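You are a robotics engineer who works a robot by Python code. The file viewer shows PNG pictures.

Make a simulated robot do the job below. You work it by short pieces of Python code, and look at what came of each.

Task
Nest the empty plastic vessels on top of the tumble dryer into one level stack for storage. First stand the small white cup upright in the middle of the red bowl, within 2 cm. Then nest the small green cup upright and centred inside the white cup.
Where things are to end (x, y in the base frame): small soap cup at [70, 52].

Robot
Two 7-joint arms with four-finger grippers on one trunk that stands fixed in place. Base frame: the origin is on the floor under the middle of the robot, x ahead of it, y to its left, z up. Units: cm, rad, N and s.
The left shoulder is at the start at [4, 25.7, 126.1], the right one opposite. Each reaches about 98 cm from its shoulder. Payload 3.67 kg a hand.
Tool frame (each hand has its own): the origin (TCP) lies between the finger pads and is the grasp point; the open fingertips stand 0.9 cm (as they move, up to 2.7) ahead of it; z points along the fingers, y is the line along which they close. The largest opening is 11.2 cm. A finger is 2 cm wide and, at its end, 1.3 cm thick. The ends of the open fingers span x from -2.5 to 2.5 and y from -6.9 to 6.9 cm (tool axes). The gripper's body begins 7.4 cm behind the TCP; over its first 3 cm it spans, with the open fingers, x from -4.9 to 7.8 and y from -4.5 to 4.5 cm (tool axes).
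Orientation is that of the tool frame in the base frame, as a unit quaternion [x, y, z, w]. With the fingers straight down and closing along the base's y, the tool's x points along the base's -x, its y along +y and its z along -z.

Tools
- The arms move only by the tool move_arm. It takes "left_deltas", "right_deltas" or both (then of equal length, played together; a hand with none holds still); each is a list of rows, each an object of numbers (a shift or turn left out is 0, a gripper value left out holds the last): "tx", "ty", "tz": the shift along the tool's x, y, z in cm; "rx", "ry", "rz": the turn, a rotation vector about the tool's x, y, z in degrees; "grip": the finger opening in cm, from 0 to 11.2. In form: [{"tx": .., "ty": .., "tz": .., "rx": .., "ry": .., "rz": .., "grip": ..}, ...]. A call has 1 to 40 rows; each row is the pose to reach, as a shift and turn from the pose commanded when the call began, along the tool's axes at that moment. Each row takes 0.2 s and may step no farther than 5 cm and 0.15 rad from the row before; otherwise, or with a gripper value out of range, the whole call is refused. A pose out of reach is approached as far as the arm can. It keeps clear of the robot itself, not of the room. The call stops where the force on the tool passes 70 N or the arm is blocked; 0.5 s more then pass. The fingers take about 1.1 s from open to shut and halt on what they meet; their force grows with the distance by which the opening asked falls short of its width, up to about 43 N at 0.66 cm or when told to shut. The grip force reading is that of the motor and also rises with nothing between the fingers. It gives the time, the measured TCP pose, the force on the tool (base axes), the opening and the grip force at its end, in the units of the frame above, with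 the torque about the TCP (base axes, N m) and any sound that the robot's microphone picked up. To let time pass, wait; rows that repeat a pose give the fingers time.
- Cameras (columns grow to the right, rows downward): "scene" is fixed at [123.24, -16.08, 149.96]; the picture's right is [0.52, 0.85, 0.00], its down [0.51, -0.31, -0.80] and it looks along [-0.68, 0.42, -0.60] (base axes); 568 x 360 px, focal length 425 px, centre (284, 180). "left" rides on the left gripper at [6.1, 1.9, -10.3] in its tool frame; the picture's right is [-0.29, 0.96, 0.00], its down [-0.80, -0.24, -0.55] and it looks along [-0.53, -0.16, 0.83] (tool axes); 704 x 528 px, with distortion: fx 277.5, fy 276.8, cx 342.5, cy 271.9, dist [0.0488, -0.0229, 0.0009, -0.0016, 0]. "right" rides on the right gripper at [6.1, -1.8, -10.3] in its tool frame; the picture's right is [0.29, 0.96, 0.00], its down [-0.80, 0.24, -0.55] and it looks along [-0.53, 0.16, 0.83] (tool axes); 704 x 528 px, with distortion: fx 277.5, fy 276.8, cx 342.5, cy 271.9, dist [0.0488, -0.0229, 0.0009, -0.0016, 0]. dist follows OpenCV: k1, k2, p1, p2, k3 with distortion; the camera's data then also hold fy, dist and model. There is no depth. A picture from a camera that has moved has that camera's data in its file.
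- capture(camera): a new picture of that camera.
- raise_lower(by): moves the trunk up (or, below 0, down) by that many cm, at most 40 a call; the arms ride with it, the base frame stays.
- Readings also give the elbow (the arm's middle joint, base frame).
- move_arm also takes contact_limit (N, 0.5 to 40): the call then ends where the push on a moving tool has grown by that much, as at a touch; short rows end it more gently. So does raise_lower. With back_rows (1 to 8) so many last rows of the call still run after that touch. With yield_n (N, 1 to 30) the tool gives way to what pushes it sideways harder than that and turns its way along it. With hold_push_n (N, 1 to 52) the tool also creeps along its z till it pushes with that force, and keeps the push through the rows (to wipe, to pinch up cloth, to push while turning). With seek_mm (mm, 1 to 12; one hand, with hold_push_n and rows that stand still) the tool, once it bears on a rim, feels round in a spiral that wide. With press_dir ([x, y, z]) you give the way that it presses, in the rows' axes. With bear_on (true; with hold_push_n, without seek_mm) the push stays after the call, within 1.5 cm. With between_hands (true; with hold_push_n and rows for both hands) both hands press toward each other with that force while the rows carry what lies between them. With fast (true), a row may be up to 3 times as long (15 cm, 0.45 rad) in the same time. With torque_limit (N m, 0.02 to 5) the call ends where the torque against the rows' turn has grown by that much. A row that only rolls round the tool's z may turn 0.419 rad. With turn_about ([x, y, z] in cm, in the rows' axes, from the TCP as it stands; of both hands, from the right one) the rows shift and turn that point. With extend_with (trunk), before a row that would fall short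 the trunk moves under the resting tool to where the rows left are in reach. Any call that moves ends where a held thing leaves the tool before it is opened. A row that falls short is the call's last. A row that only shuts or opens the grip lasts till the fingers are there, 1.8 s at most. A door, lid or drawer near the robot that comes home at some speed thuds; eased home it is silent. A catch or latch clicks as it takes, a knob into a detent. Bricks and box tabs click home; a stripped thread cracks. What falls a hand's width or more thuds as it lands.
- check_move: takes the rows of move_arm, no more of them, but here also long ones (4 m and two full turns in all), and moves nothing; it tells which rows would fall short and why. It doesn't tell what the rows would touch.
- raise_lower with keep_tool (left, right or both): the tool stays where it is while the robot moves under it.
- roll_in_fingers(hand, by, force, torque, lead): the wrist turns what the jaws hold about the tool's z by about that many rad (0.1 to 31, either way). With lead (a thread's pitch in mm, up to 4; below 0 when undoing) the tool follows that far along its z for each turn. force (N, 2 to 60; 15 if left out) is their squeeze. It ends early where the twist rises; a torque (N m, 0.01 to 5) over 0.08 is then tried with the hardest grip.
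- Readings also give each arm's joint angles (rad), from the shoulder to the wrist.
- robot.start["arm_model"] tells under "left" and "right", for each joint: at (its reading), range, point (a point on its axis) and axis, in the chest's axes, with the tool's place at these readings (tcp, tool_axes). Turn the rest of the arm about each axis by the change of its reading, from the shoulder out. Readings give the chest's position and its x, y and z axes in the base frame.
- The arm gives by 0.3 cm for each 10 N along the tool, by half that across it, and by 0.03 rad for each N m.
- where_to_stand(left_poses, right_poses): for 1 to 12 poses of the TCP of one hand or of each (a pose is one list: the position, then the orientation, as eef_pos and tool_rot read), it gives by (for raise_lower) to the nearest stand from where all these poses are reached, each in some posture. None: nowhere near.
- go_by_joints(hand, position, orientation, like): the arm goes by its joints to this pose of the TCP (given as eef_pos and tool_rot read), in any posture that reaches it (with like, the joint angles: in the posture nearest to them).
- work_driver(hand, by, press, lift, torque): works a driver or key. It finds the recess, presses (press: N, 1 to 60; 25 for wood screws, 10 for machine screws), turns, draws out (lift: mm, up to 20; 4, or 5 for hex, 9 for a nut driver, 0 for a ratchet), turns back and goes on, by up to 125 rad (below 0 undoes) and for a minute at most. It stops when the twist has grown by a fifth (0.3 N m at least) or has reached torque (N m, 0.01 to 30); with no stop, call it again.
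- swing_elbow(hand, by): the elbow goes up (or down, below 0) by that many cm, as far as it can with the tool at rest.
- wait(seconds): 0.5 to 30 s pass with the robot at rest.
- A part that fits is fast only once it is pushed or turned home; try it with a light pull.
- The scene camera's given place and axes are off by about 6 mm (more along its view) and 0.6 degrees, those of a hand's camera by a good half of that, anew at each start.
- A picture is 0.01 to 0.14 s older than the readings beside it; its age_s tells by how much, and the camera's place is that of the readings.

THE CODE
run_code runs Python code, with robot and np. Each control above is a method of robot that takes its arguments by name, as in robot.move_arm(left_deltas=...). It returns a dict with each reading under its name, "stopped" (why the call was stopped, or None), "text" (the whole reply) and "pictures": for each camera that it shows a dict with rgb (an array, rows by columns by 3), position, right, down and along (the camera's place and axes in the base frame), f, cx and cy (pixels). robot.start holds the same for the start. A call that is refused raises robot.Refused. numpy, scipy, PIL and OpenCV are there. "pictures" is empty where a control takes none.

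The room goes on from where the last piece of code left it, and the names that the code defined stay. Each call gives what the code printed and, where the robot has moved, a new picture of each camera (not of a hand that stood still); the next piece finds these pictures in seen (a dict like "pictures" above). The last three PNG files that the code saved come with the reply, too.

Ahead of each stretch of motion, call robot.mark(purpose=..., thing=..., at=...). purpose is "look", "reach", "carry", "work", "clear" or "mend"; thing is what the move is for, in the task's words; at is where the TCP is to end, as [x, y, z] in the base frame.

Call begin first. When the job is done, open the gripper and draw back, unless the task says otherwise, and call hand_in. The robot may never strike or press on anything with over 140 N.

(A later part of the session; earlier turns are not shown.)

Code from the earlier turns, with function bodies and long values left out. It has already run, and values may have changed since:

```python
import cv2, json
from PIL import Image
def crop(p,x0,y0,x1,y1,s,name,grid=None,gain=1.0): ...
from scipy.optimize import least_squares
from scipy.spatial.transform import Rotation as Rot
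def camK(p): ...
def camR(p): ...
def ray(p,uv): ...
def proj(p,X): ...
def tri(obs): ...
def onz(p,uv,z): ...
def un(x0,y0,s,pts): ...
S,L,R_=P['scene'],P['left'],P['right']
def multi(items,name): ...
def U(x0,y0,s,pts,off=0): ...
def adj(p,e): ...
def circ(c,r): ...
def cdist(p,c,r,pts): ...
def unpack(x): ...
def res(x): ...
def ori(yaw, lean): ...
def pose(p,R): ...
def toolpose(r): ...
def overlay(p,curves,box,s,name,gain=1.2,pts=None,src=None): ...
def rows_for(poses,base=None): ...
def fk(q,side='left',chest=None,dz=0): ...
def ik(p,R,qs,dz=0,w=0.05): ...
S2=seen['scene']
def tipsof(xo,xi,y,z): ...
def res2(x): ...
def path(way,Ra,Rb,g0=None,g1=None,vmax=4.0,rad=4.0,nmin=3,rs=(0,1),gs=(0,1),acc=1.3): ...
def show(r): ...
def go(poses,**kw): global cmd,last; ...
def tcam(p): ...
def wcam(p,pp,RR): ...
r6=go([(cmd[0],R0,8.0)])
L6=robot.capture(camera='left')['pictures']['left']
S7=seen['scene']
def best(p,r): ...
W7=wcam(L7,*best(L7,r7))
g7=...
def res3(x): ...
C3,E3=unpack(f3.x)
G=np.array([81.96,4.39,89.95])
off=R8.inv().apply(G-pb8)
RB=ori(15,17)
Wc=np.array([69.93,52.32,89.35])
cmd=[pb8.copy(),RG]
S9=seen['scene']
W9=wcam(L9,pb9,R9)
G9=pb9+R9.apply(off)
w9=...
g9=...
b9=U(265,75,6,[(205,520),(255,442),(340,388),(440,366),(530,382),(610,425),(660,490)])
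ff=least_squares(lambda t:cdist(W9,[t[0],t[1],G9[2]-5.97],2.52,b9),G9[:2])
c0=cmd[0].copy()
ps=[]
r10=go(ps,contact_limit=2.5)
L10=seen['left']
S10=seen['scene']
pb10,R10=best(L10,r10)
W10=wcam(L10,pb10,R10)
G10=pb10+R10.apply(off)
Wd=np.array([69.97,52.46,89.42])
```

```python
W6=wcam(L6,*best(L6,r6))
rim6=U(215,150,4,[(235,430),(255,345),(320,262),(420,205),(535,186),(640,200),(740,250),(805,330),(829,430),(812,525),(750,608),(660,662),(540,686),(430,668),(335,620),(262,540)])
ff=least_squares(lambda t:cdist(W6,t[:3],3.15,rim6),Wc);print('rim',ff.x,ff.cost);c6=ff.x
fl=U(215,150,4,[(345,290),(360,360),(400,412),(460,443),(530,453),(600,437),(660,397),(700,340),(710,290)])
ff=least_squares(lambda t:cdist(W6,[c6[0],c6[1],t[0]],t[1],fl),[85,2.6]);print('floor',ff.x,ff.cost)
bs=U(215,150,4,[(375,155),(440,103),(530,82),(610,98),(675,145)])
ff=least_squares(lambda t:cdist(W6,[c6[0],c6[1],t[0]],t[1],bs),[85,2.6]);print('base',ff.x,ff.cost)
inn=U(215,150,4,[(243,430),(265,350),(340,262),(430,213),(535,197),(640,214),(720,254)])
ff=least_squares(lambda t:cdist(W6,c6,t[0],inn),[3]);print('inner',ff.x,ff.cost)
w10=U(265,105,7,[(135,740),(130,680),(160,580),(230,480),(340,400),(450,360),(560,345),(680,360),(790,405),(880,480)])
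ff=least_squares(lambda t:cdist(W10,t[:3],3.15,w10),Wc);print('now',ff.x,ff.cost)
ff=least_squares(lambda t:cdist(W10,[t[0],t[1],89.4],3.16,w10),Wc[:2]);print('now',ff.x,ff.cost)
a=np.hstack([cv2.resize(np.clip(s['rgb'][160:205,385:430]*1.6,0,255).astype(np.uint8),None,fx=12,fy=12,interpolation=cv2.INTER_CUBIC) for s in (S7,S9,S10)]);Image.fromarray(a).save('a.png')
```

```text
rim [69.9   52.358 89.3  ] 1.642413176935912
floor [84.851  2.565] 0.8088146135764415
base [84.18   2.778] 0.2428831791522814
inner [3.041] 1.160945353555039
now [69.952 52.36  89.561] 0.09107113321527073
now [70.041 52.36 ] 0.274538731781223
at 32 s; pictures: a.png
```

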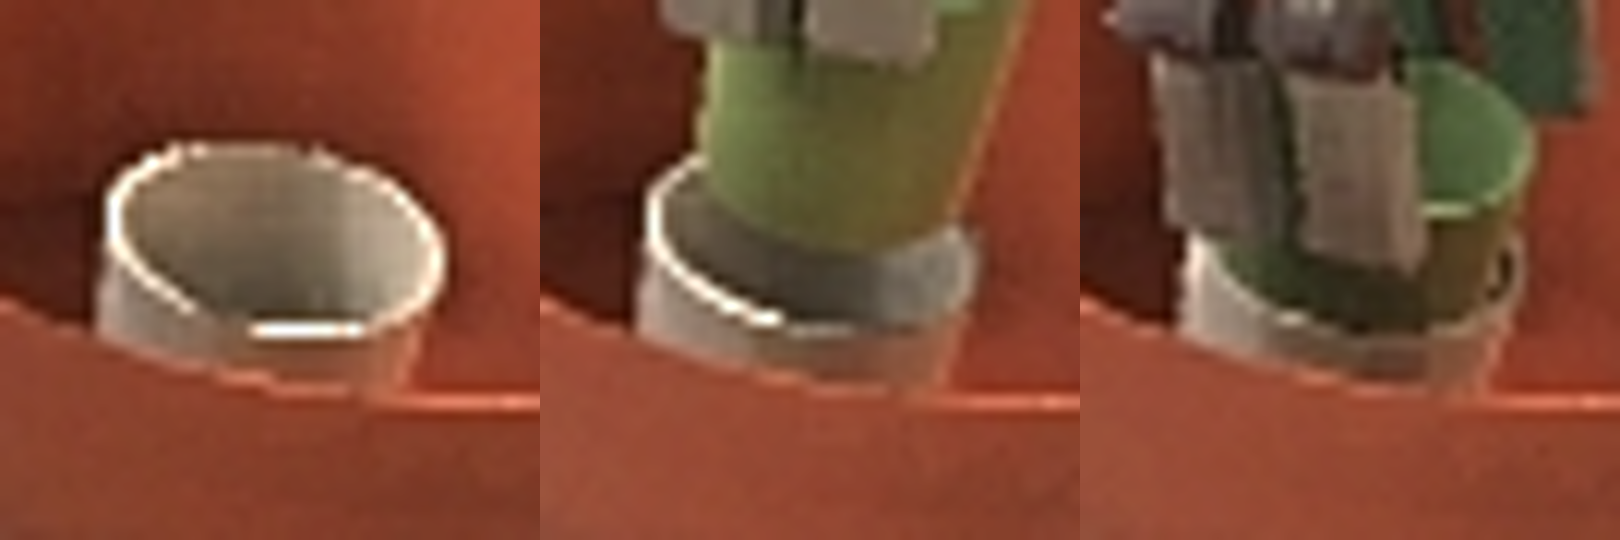

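```python
cmd=[pb10.copy(),RB];c0=cmd[0].copy()
robot.mark(purpose='carry',thing='small green cup',at=[69.6,52.25,92.4])
ps=[(c0+[0,0.03,-d],RB,None) for d in (0.3,0.6,0.85,1.05,1.2,1.35,1.5,1.65,1.8)]
r11=go(ps,contact_limit=5)
```

```text
{'stopped': "stopped in row 3 (left hand): the force on the tool changed by as much as was asked; the commanded pose now lies on the row's line, as far along as the tool got", 'clock': 33.2, 'left_eef_pos': [69.61, 52.27, 93.72], 'left_tool_rot': [-0.13, 0.98, 0.021, 0.15], 'left_wrist_force': [-0.3, 0.2, -0.9], 'left_torque': [-0.03, 0.03, 0.01], 'left_opening': 5.7, 'left_grip_force': 13.9, 'left_joint angles': [1.391, 1.087, -1.33, 1.309, 1.325, -1.354, 0.485], 'left_elbow': [22.69, 55.27, 113.66], 'chest position': [0.57, 0.17, 116.15]}
["left joints allow a turn about the tool's z of: [3.491, -2.443]", "stopped in row 3 (left hand): the force on the tool changed by as much as was asked; the commanded pose now lies on the row's line, as far along as the tool got"]
at 33 s; pictures: scene
```

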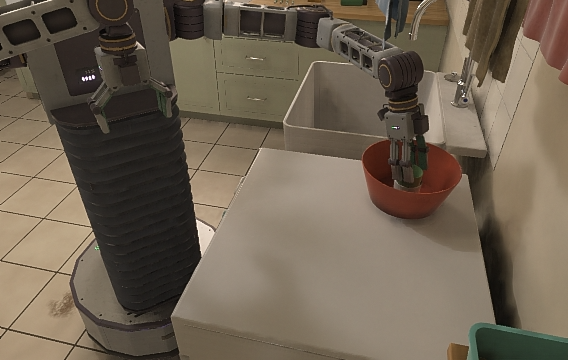

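```python
L11=robot.capture(camera='left')['pictures']['left'];S11=seen['scene'];pb11,R11=best(L11,r11);W11=wcam(L11,pb11,R11)
G11=pb11+R11.apply(off);print(pb11,G11)
Wd=np.array([70.0,52.36,89.45])
overlay(W11,[circ(G11,2.84),circ(Wd,3.16),circ(Wd-[0,0,5],2.77)],(265,105,425,290),7,'a.png',gain=1.5)
def avg(cam,n=8):
    ps=[robot.capture(camera=cam)['pictures'][cam] for _ in range(n)]
    p=dict(ps[0]);p['rgb']=np.mean([q['rgb'] for q in ps],0).round().astype(np.uint8);return p
S11=avg('scene')
overlay(adj(S11,E3['scene']),[],(350,95,470,225),9,'b.png',gain=1.6)
Rr=avg('right');crop(Rr,540,300,704,470,6,'c.png',gain=1.8)
```

```text
[69.572 52.254 93.705] [69.909 52.35  92.095]
at 33 s; pictures: a.png, b.png, c.png
```

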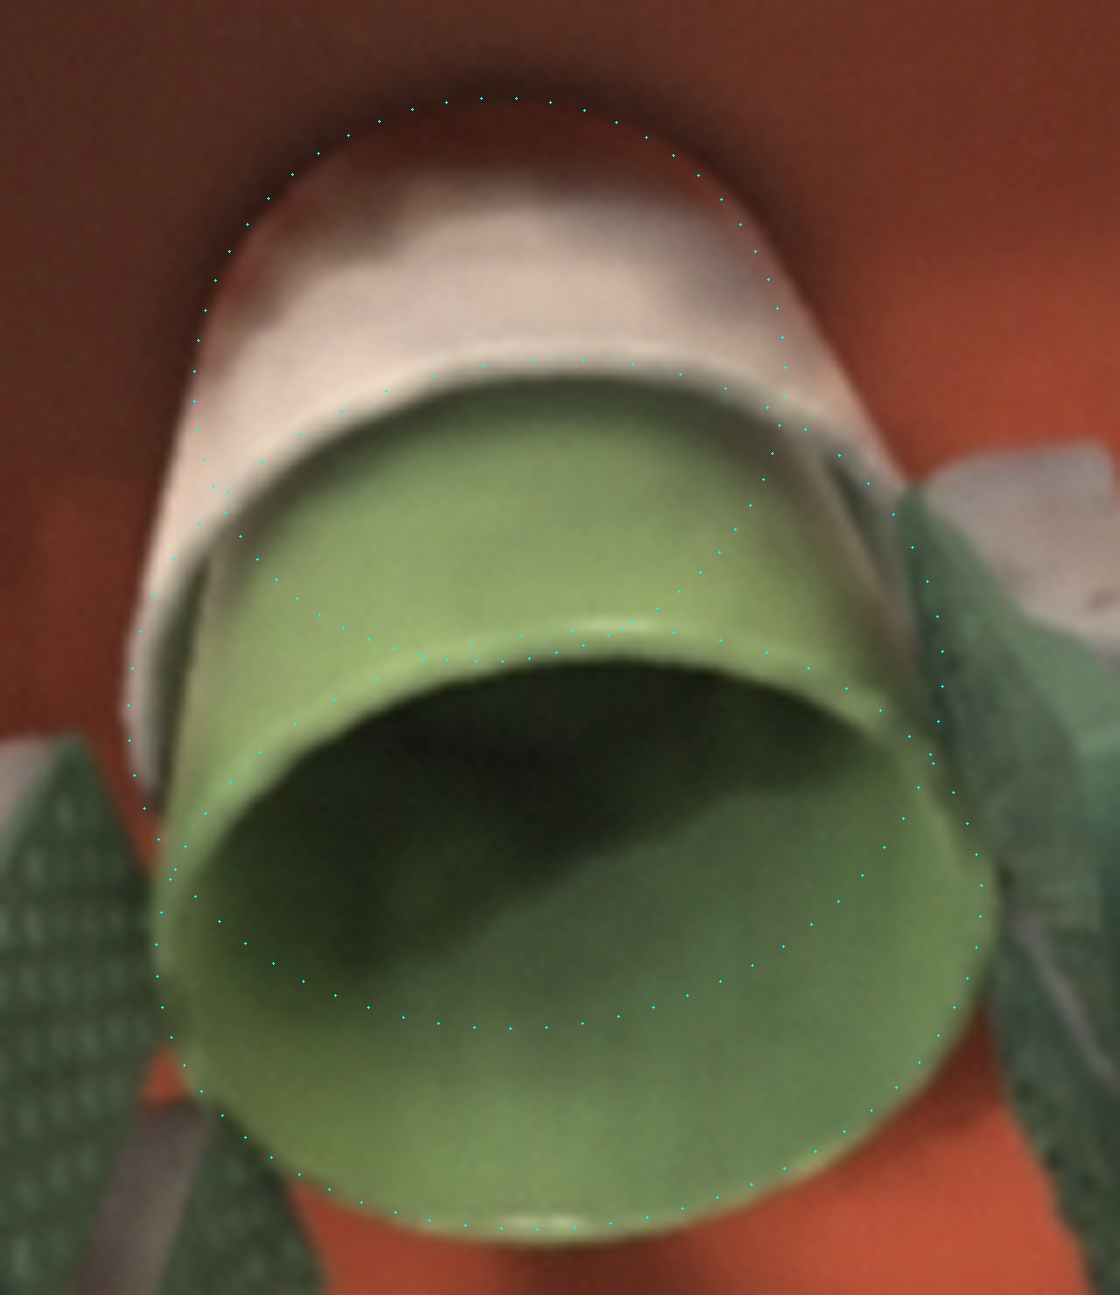

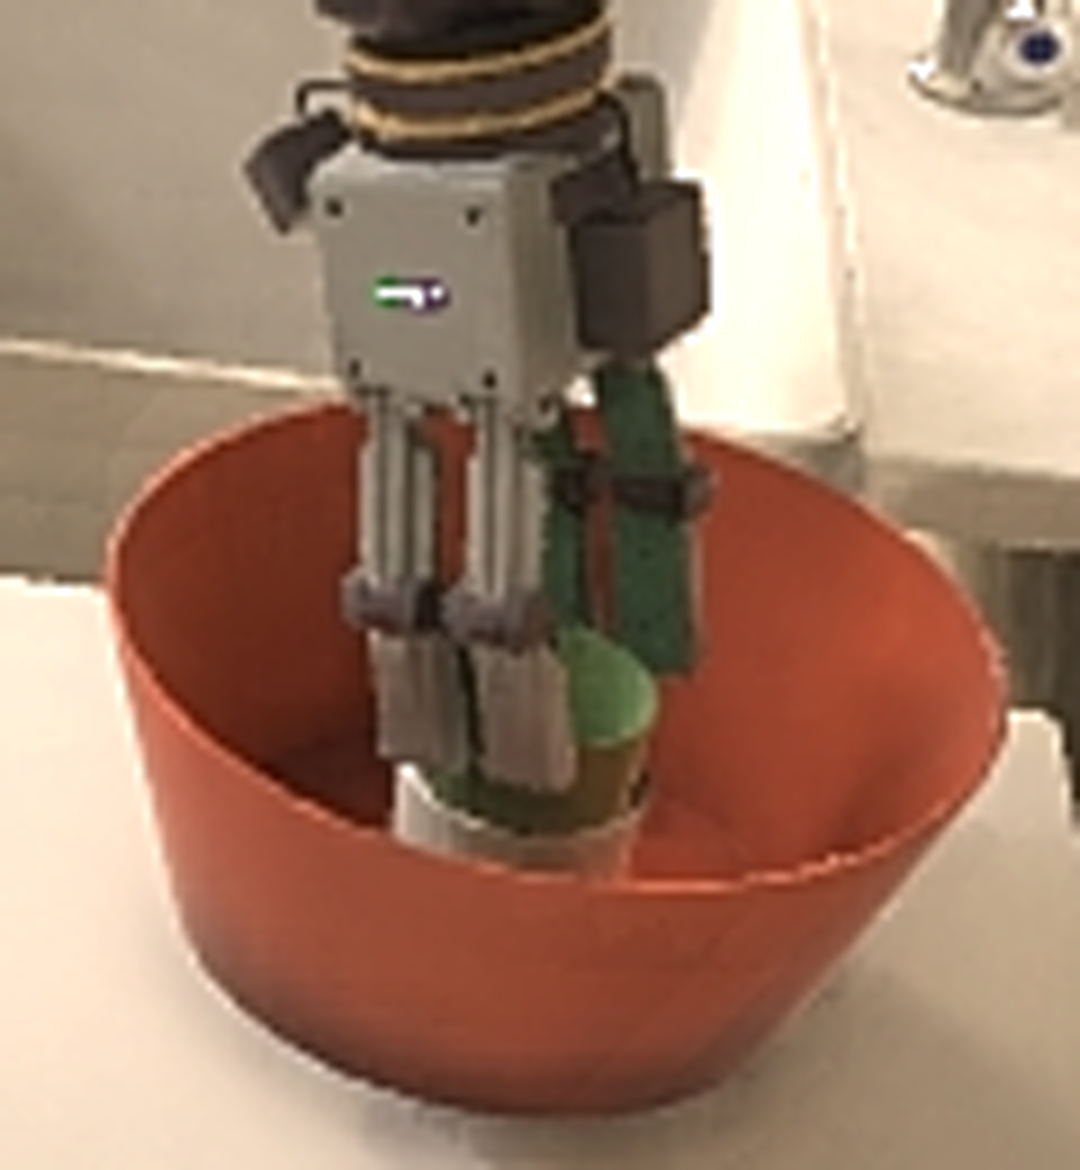

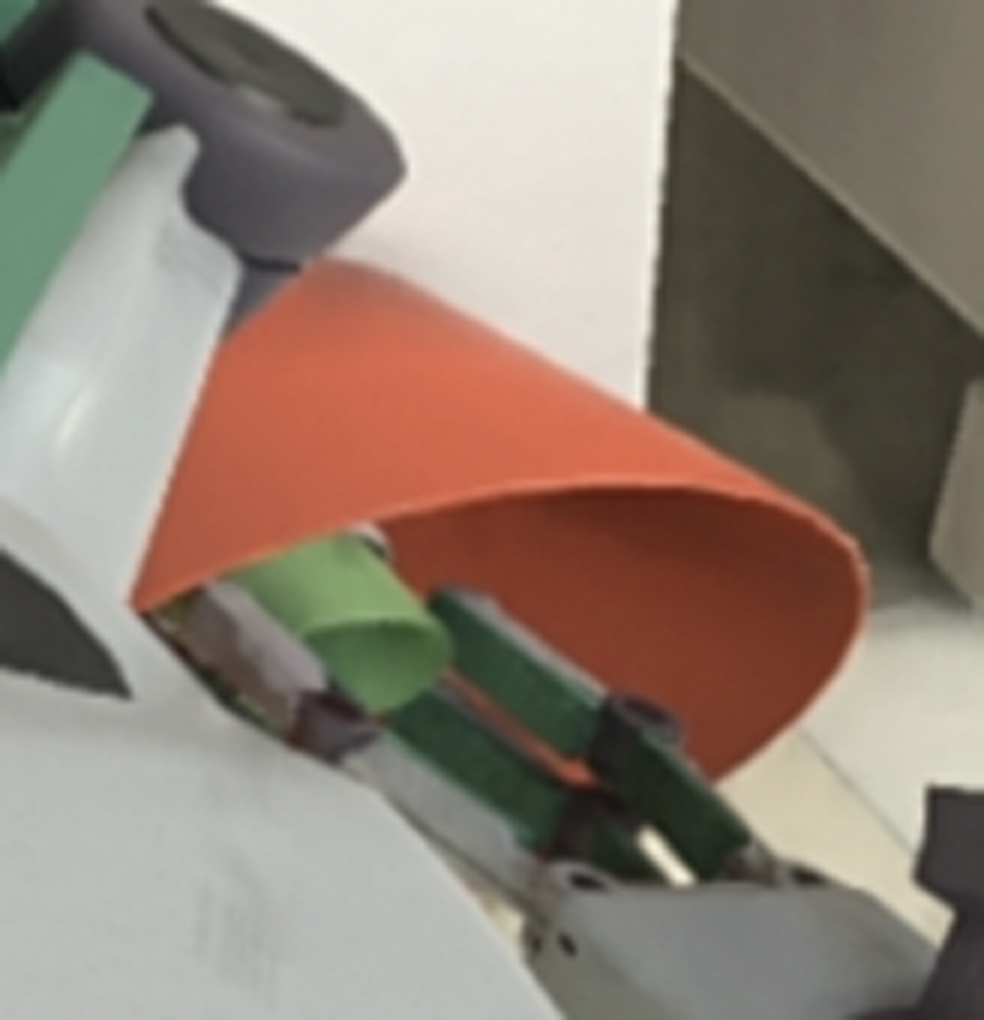

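```python
cmd=[pb11.copy(),RB]
robot.mark(purpose='clear',thing='small green cup',at=[float(a) for a in pb11])
r12=go([(cmd[0],RB,8.0)])
L12=avg('left');pb12,R12=best(L12,r12);W12=wcam(L12,pb12,R12)
overlay(W12,[circ(G11,2.84),circ(Wd,3.16),circ(Wd-[0,0,5],2.77)],(265,105,425,290),7,'a.png',gain=1.5)
S12=avg('scene')
overlay(adj(S12,E3['scene']),[],(350,95,470,225),9,'b.png',gain=1.6)
```

```text
{'stopped': None, 'clock': 33.8, 'left_eef_pos': [69.43, 52.1, 93.78], 'left_tool_rot': [-0.131, 0.98, 0.02, 0.148], 'left_wrist_force': [-0.3, 0.6, 0.4], 'left_torque': [-0.03, 0.01, -0.01], 'left_opening': 8.05, 'left_grip_force': 0.0, 'left_joint angles': [1.389, 1.089, -1.33, 1.311, 1.326, -1.354, 0.485], 'left_elbow': [22.8, 55.45, 113.25], 'chest position': [0.53, 0.15, 116.15]}
["left joints allow a turn about the tool's z of: [3.491, -2.443]"]
at 34 s; pictures: scene, left, a.png, b.png
```

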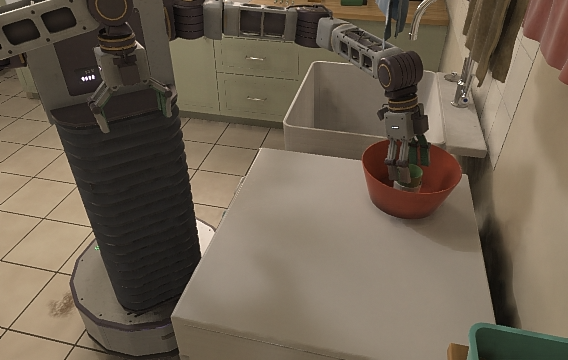

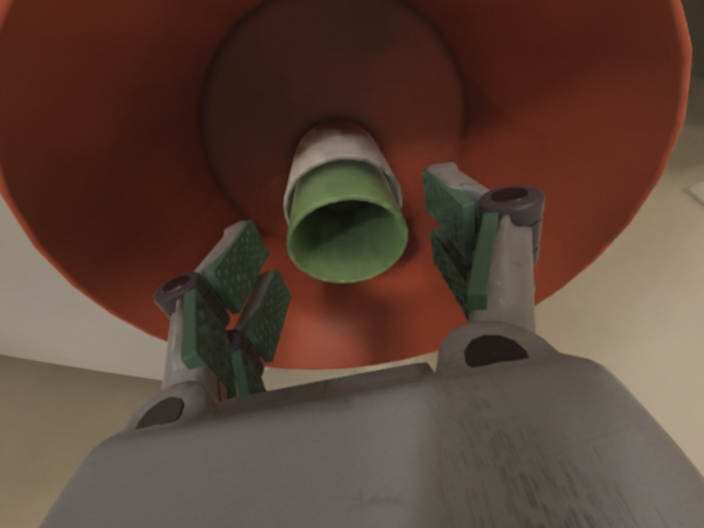

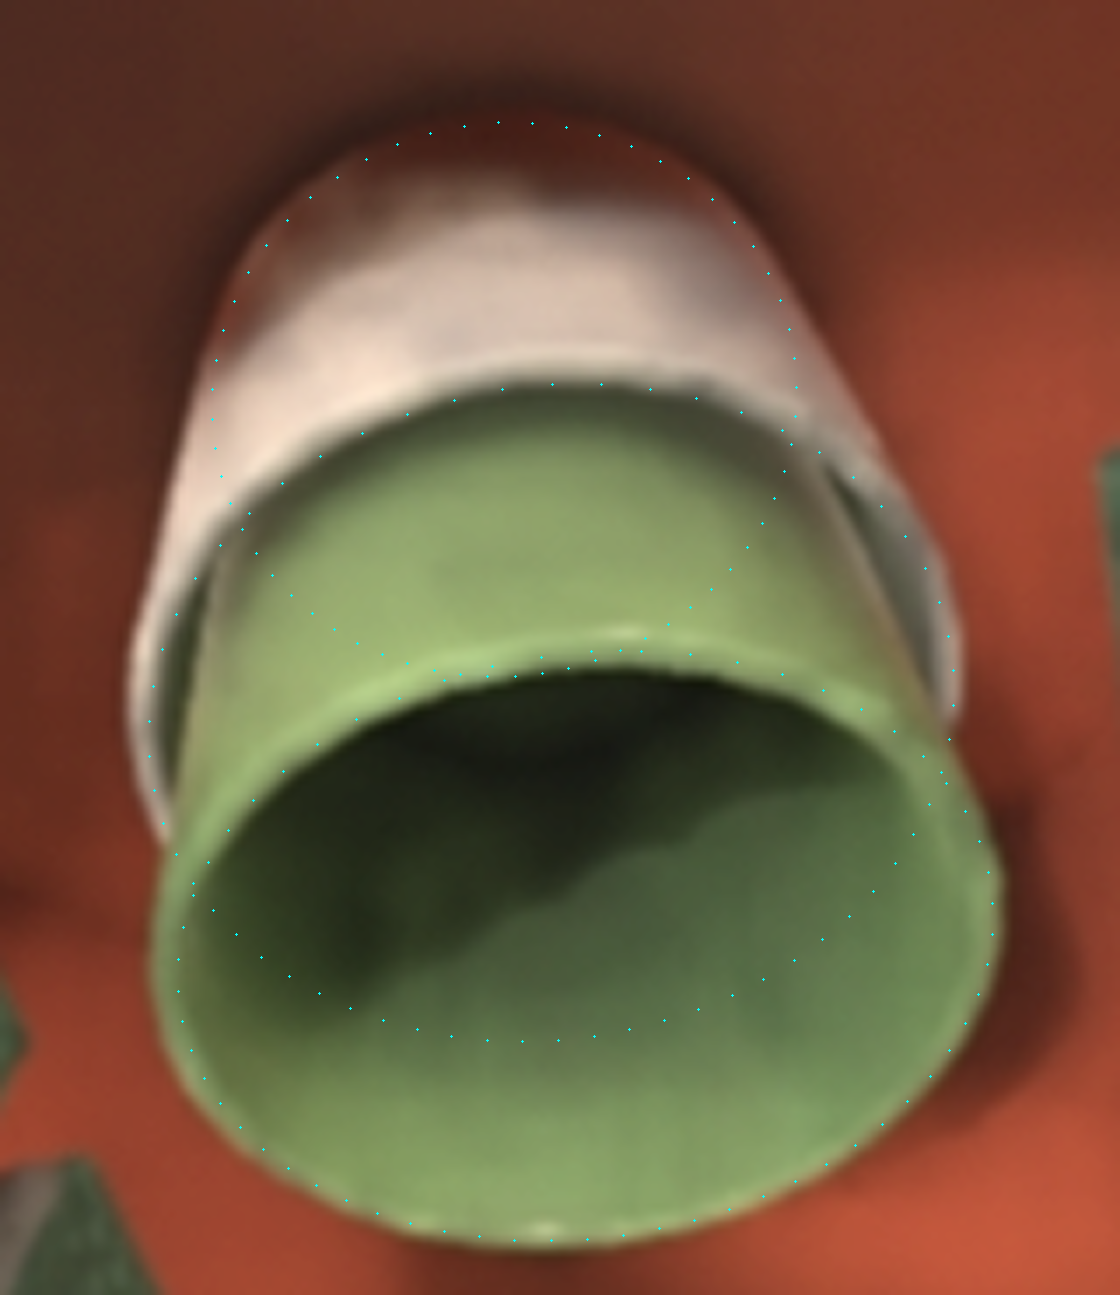

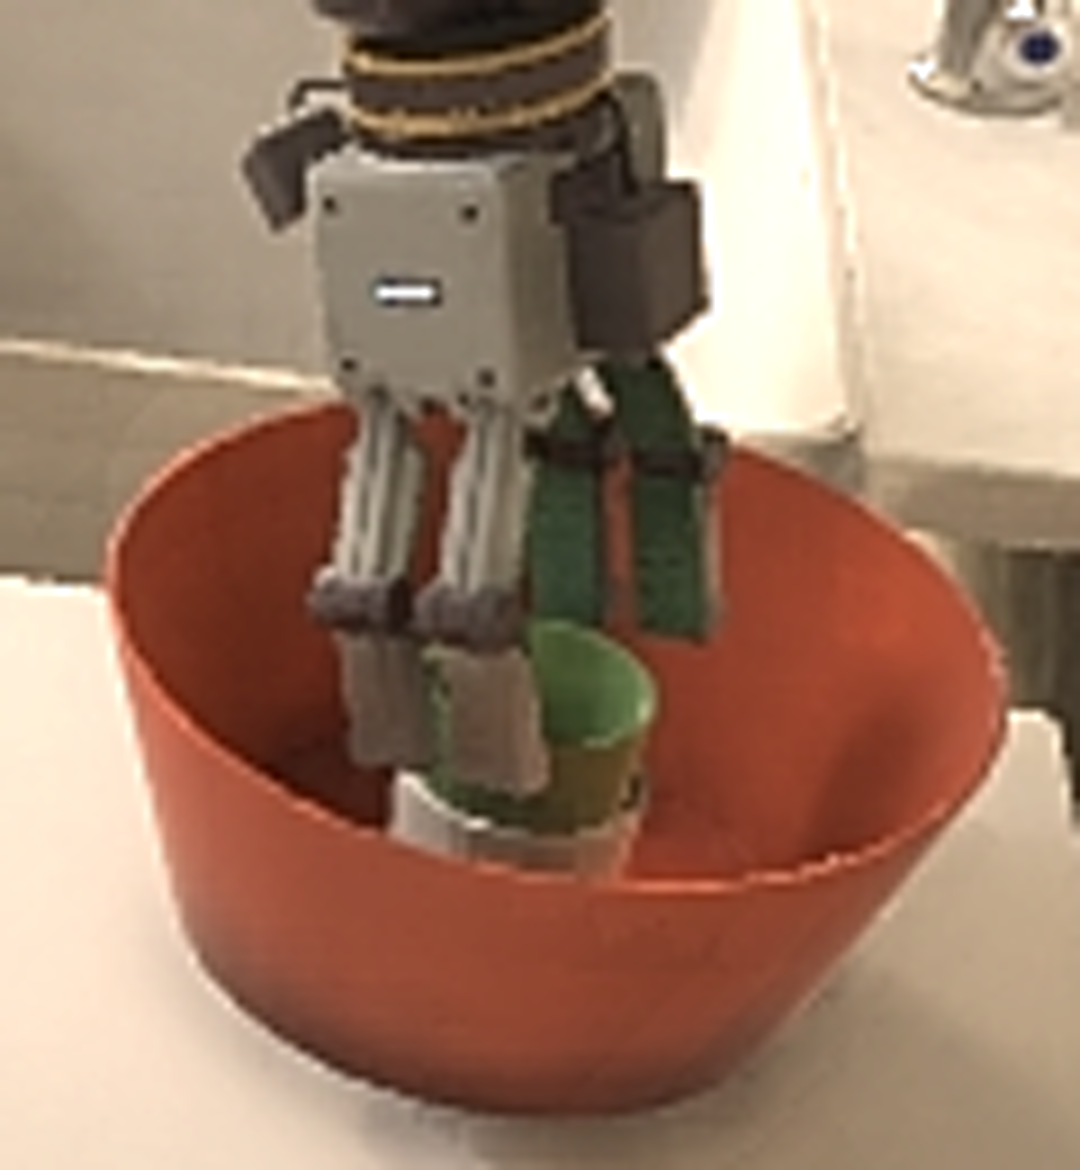

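```python
w12=U(265,105,7,[(160,825),(140,760),(137,690),(160,595),(230,495),(330,420),(440,376),(570,360),(690,373),(790,413),(870,470),(928,555),(952,630),(950,700)])
g12=U(265,105,7,[(168,970),(190,865),(260,775),(360,702),(480,660),(610,646),(740,662),(850,702),(925,770),(975,850),(985,930),(945,1050),(870,1132),(780,1190),(660,1226),(540,1236),(410,1222),(300,1175),(225,1115),(182,1045)])
for rw,rg in ((3.146,2.84),(3.17,2.86)):
    a=least_squares(lambda t:cdist(W12,t[:3],rw,w12),Wd);b=least_squares(lambda t:cdist(W12,t[:3],rg,g12),G11);print(a.x,b.x,b.x-a.x,a.cost,b.cost)
def tdist(p,t,r,pts):
    Rr_=Rot.from_rotvec([t[3],t[4],0]);q=dict(p);q['position']=Rr_.inv().apply(p['position']-t[:3])
    for k in('right','down','along'):q[k]=Rr_.inv().apply(p[k])
    return cdist(q,[0,0,0],r,pts)
for nm,pts,r_,c in (('white',w12,3.146,Wd),('green',g12,2.84,G11)):
    a=least_squares(lambda t:tdist(W12,t,r_,pts),np.r_[c,0,0]);print(nm,a.x[:3],np.degrees(a.x[3:]),a.cost)
a=least_squares(lambda t:tdist(W7,t,2.84,g7),np.r_[G,0,0]);print('green on dryer',a.x[:3],np.degrees(a.x[3:]))
```

```text
[69.74  52.303 89.576] [69.854 52.29  92.115] [ 0.115 -0.013  2.539] 0.2886414747676134 1.6415869970026227
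[69.812 52.311 89.483] [69.922 52.297 92.047] [ 0.11  -0.014  2.564] 0.2886414747676054 1.6415869970025365
white [69.714 52.301 89.542] [0.084 1.772] 0.08958409990979864
green [69.869 52.286 92.1  ] [ 1.148 -0.172] 0.42870664080023874
green on dryer [81.91   4.43  90.046] [1.1   0.782]
at 34 s; pictures: none, as the robot has not moved
```

```python
end=np.array([60.0,47.0,109.0])
robot.mark(purpose='clear',thing='small green cup',at=[float(a) for a in end])
ps=path([cmd[0],cmd[0]+[-1.5,-0.4,9.5],end],RB,RB,8.0,11.2,vmax=4.0,rad=6,gs=(0.15,0.9))
ck=robot.check_move(left_deltas=rows_for(ps))['text'];print(ck)
if 'every row' in ck: r13=go(ps)
S13=avg('scene');L13=avg('left');W13=wcam(L13,*best(L13,r13))
overlay(adj(S13,E3['scene']),[circ(*C3['br'])],(350,115,475,230),9,'b.png',gain=1.5)
overlay(W13,[circ(*C3['br']),circ([69.85,52.3,89.5],3.15),circ([69.9,52.3,92.05],2.84)],(200,40,500,340),4,'a.png',gain=1.5)
```

```text
every row is in reach
{'stopped': None, 'clock': 35.8, 'left_eef_pos': [59.85, 47.03, 109.06], 'left_tool_rot': [-0.131, 0.98, 0.022, 0.148], 'left_wrist_force': [-0.2, -0.7, 0.3], 'left_torque': [-0.03, 0.0, 0.01], 'left_opening': 11.06, 'left_grip_force': 0.1, 'left_joint angles': [1.566, 1.258, -1.223, 1.696, 1.41, -1.677, 0.665], 'left_elbow': [17.7, 57.88, 117.4], 'chest position': [0.5, 0.21, 116.19]}
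["left joints allow a turn about the tool's z of: [3.665, -2.269]"]
at 36 s; pictures: scene, left, b.png, a.png
```

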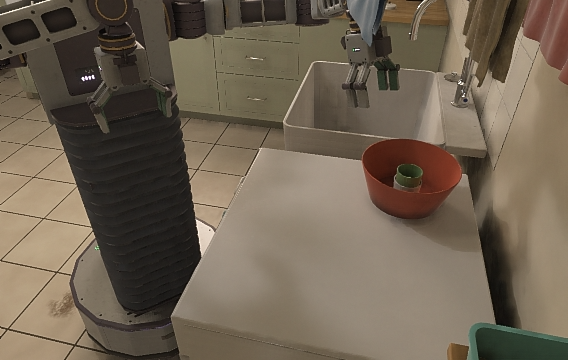

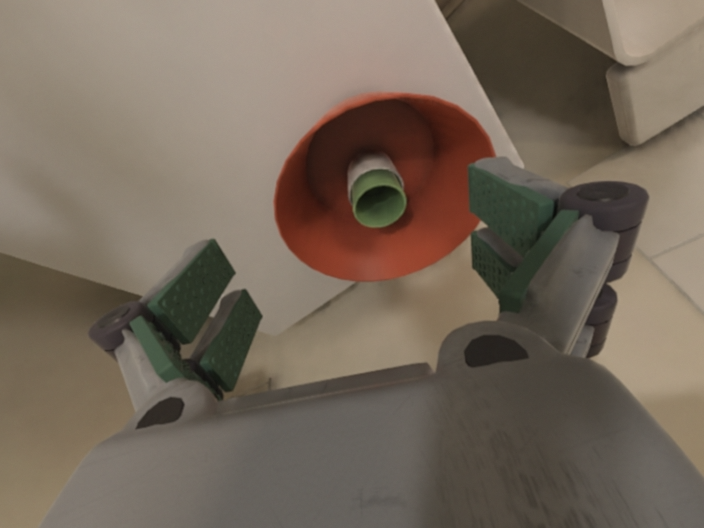

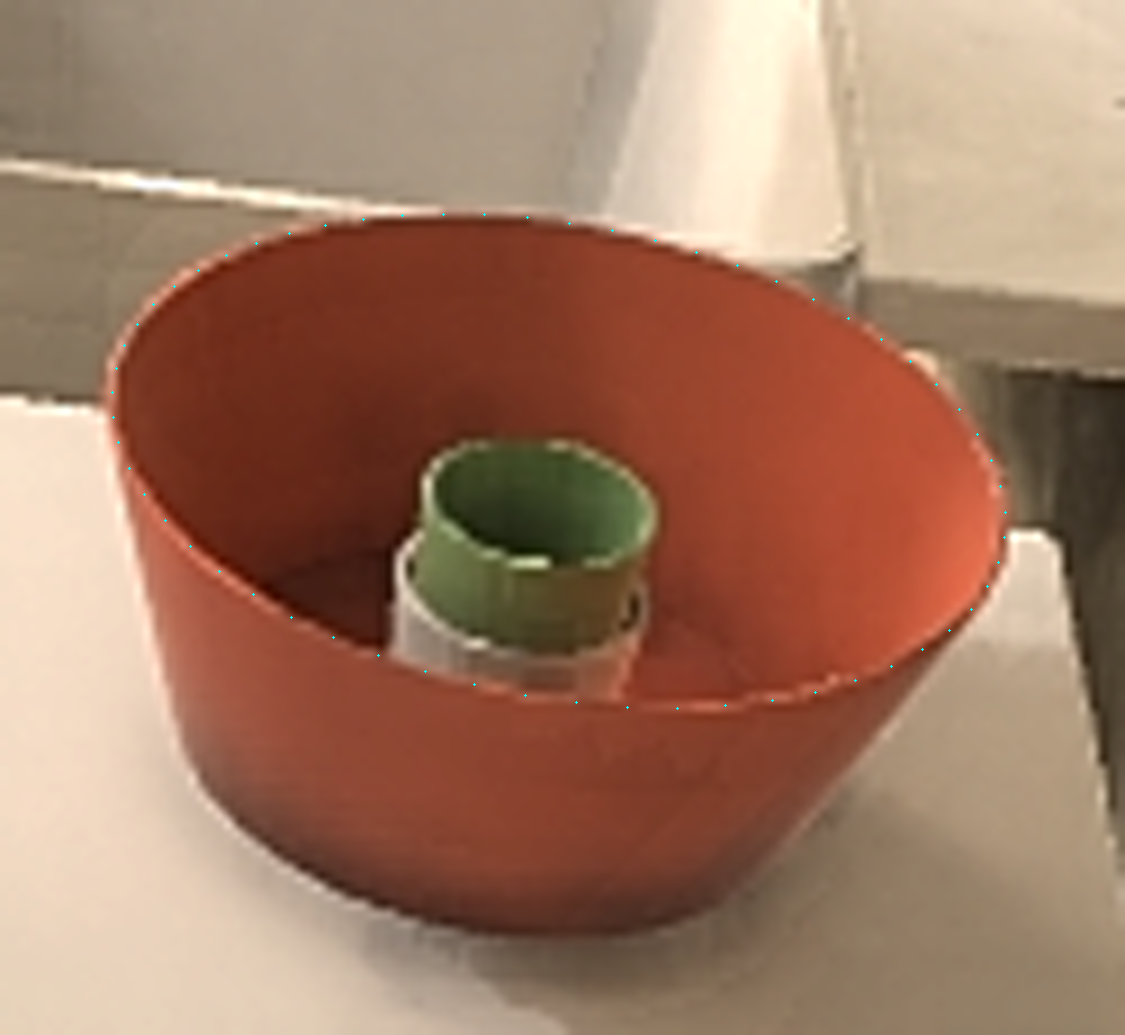

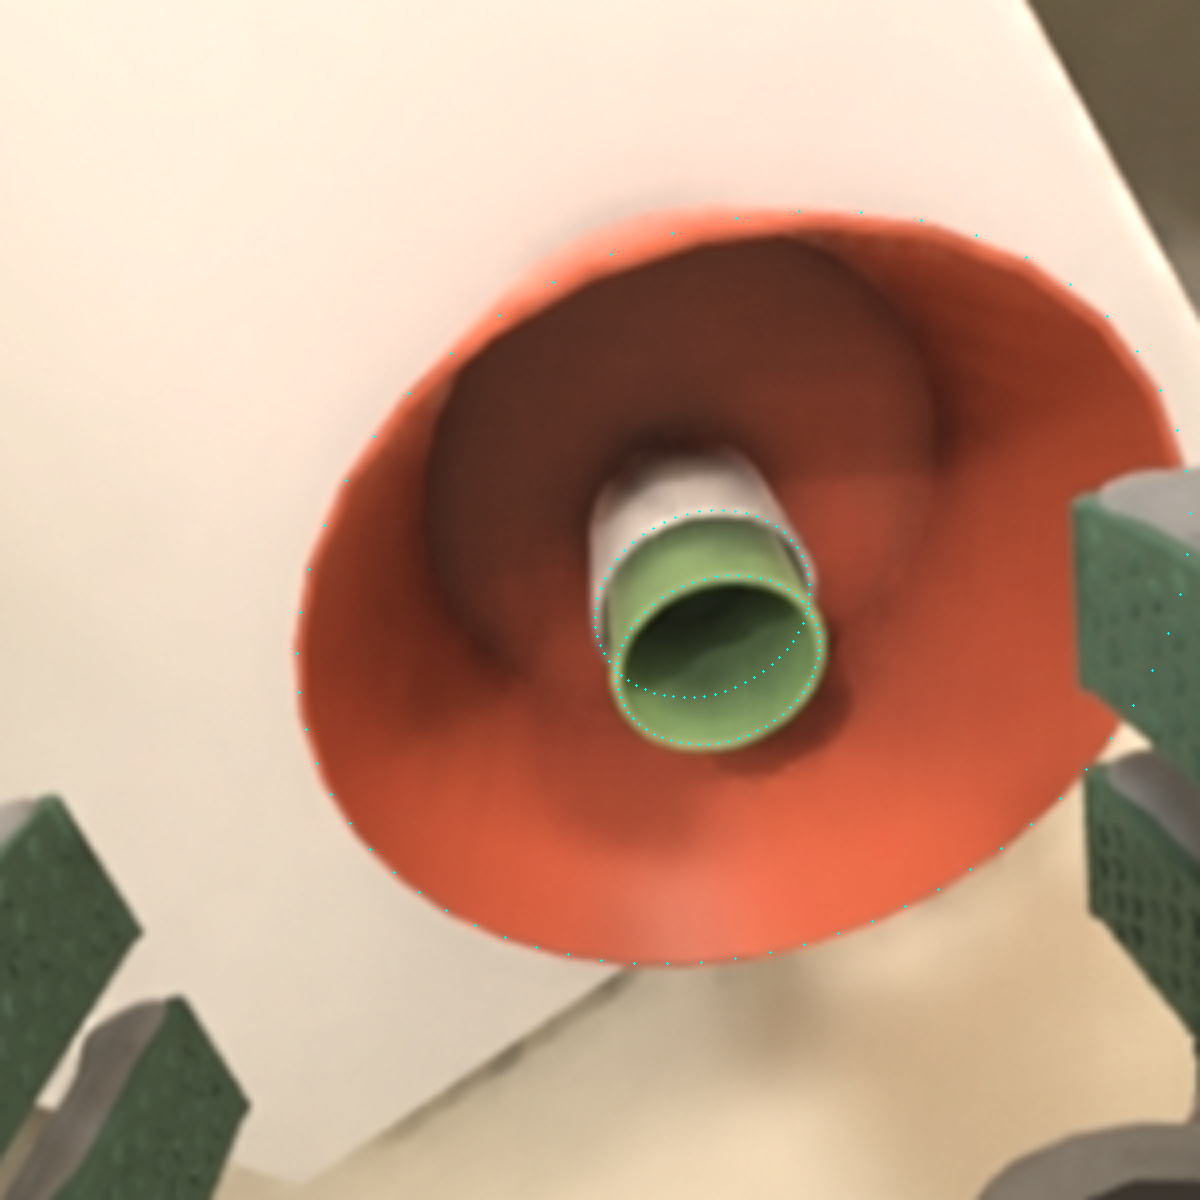

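```python
def strip(ps,box,s,name,cols=3,g=1.4):
    x0,y0,x1,y1=box
    ims=[cv2.resize(np.clip(p['rgb'][y0:y1,x0:x1]*g,0,255).astype(np.uint8),None,fx=s,fy=s,interpolation=cv2.INTER_CUBIC) for p in ps]
    Image.fromarray(np.vstack([np.hstack(ims[i:i+cols]) for i in range(0,len(ims),cols)])).save(name)
strip([S,S2,S7,S9,S12,S13],(320,0,450,115),5,'a.png')
crop(S13,290,0,450,120,8,'b.png',gain=1.5)
```

```text
at 36 s; pictures: a.png, b.png
```

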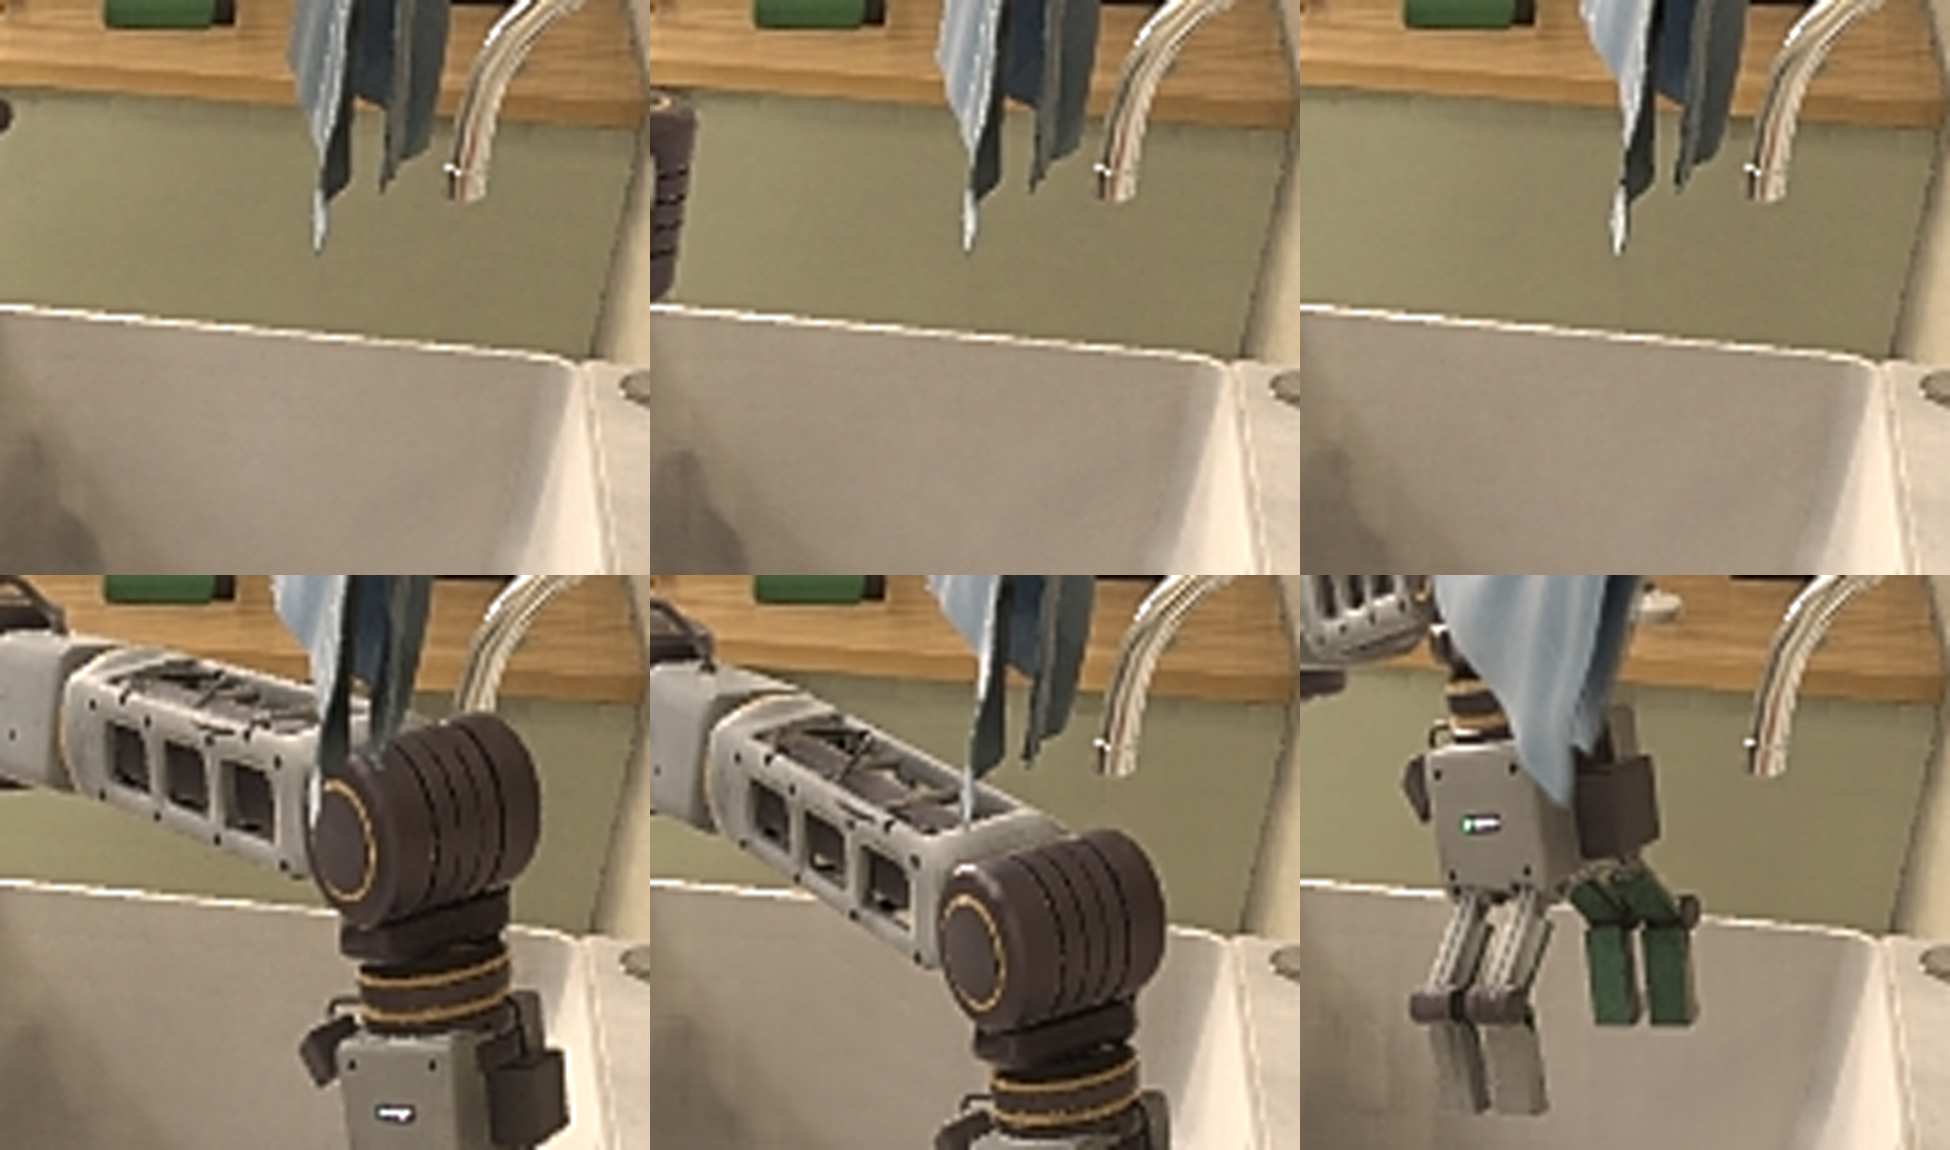

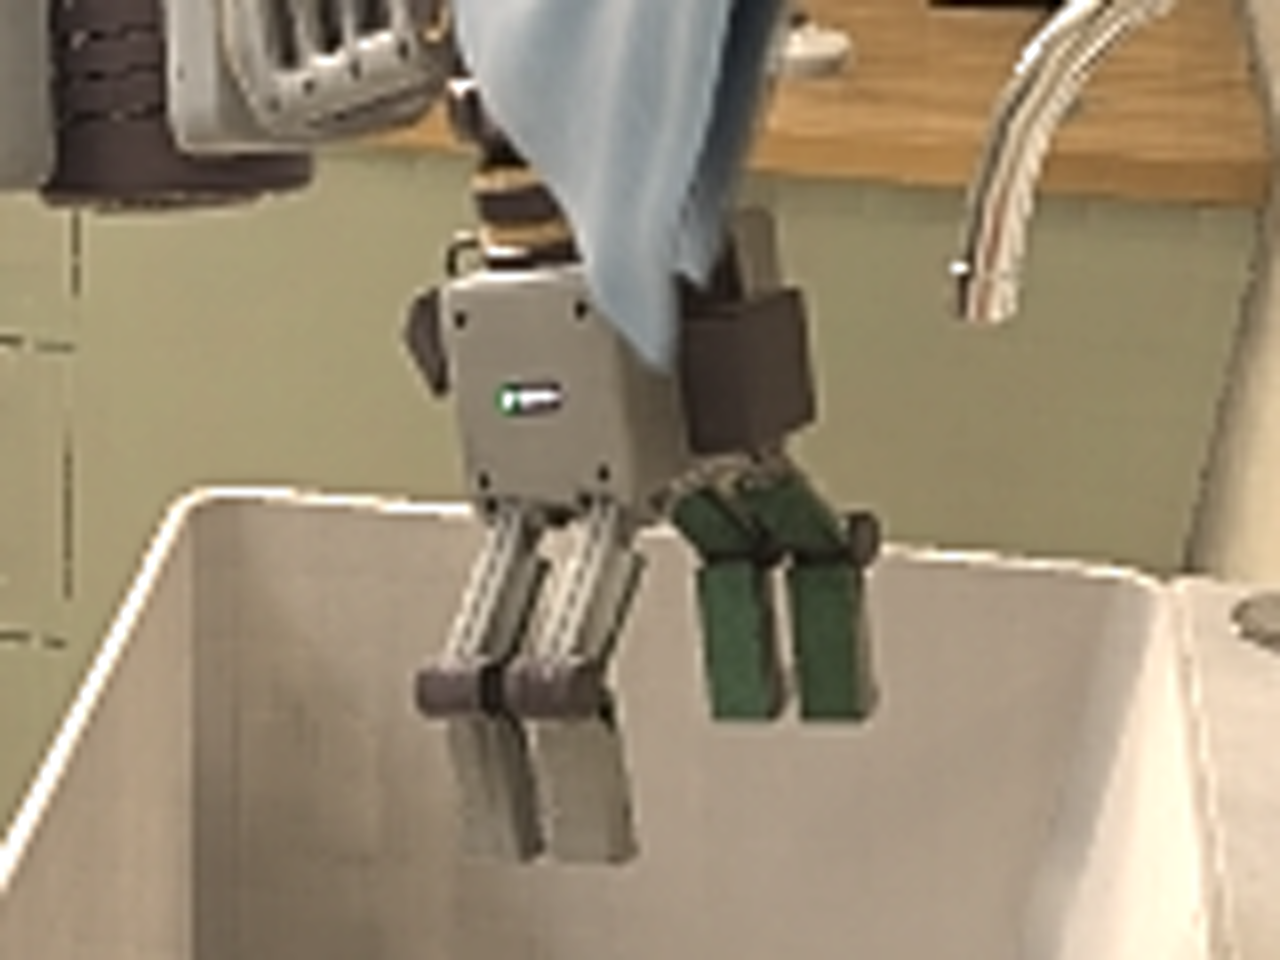

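```python
end=np.array([58.5,47.0,100.5]);RE=ori(15,30)
robot.mark(purpose='mend',thing='hanging blue cloth',at=[float(a) for a in end])
ps=path([cmd[0],end],RB,RE,vmax=2.0,rs=(0.25,1.0),acc=0.9)
ck=robot.check_move(left_deltas=rows_for(ps))['text'];print(ck)
if 'every row' in ck: r14=go(ps)
S14=avg('scene',4)
strip([S,S13,S14],(300,0,440,150),4,'a.png')
```

```text
every row is in reach
{'stopped': None, 'clock': 38.1, 'left_eef_pos': [58.24, 46.81, 100.62], 'left_tool_rot': [-0.124, 0.957, 0.034, 0.259], 'left_wrist_force': [0.3, 0.1, 0.7], 'left_torque': [-0.03, 0.02, 0.01], 'left_opening': 11.06, 'left_grip_force': 0.0, 'left_joint angles': [1.379, 1.47, -1.279, 1.977, 1.22, -1.29, 0.798], 'left_elbow': [10.45, 60.28, 115.81], 'chest position': [0.46, 0.21, 116.19]}
["left joints allow a turn about the tool's z of: [3.665, -2.094]"]
at 38 s; pictures: scene, left, a.png
```

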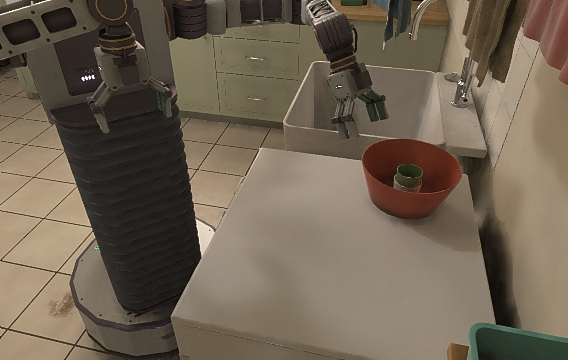

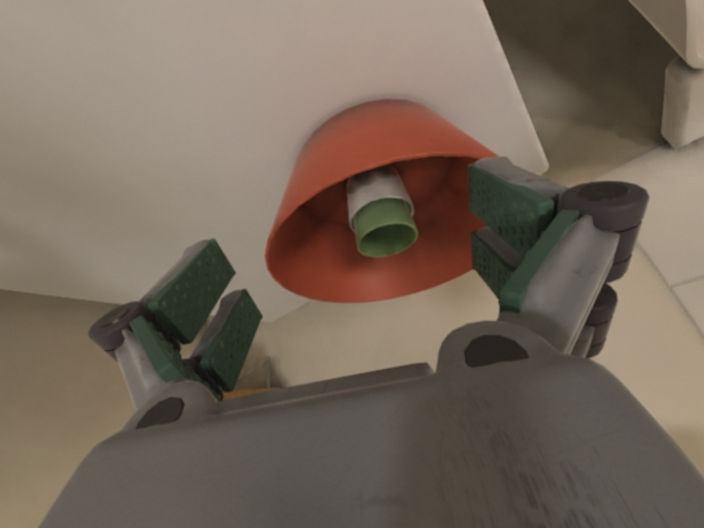

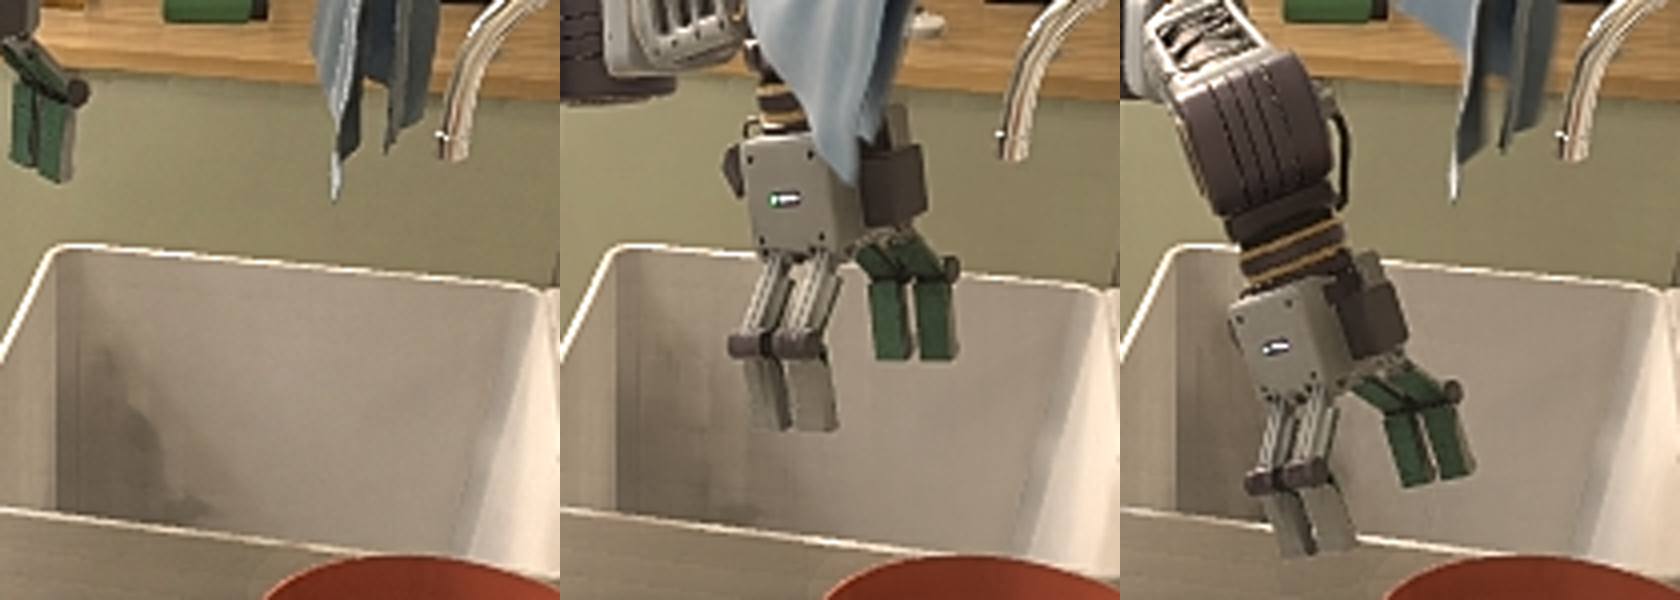

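```python
r15=robot.wait(seconds=2);show(r15)
S15=avg('scene',4);L15=avg('left',4);W15=wcam(L15,*best(L15,r15))
strip([S,S14,S15],(300,0,470,225),3,'a.png')
overlay(W15,[circ([69.8,52.4,93.9],11.3),circ([69.85,52.3,89.5],3.15),circ([69.9,52.3,92.05],2.84)],(240,80,500,320),4,'b.png',gain=1.5)
```

```text
{'stopped': None, 'clock': 42.2, 'left_eef_pos': [58.26, 46.82, 100.66], 'left_tool_rot': [-0.124, 0.957, 0.034, 0.259], 'left_wrist_force': [-0.5, -0.5, 0.4], 'left_torque': [0.0, 0.0, -0.01], 'left_opening': 11.06, 'left_grip_force': 0.0, 'left_joint angles': [1.381, 1.47, -1.278, 1.977, 1.22, -1.29, 0.798], 'left_elbow': [10.45, 60.28, 115.81], 'chest position': [0.46, 0.21, 116.19]}
[]
at 42 s; pictures: scene, a.png, b.png
```

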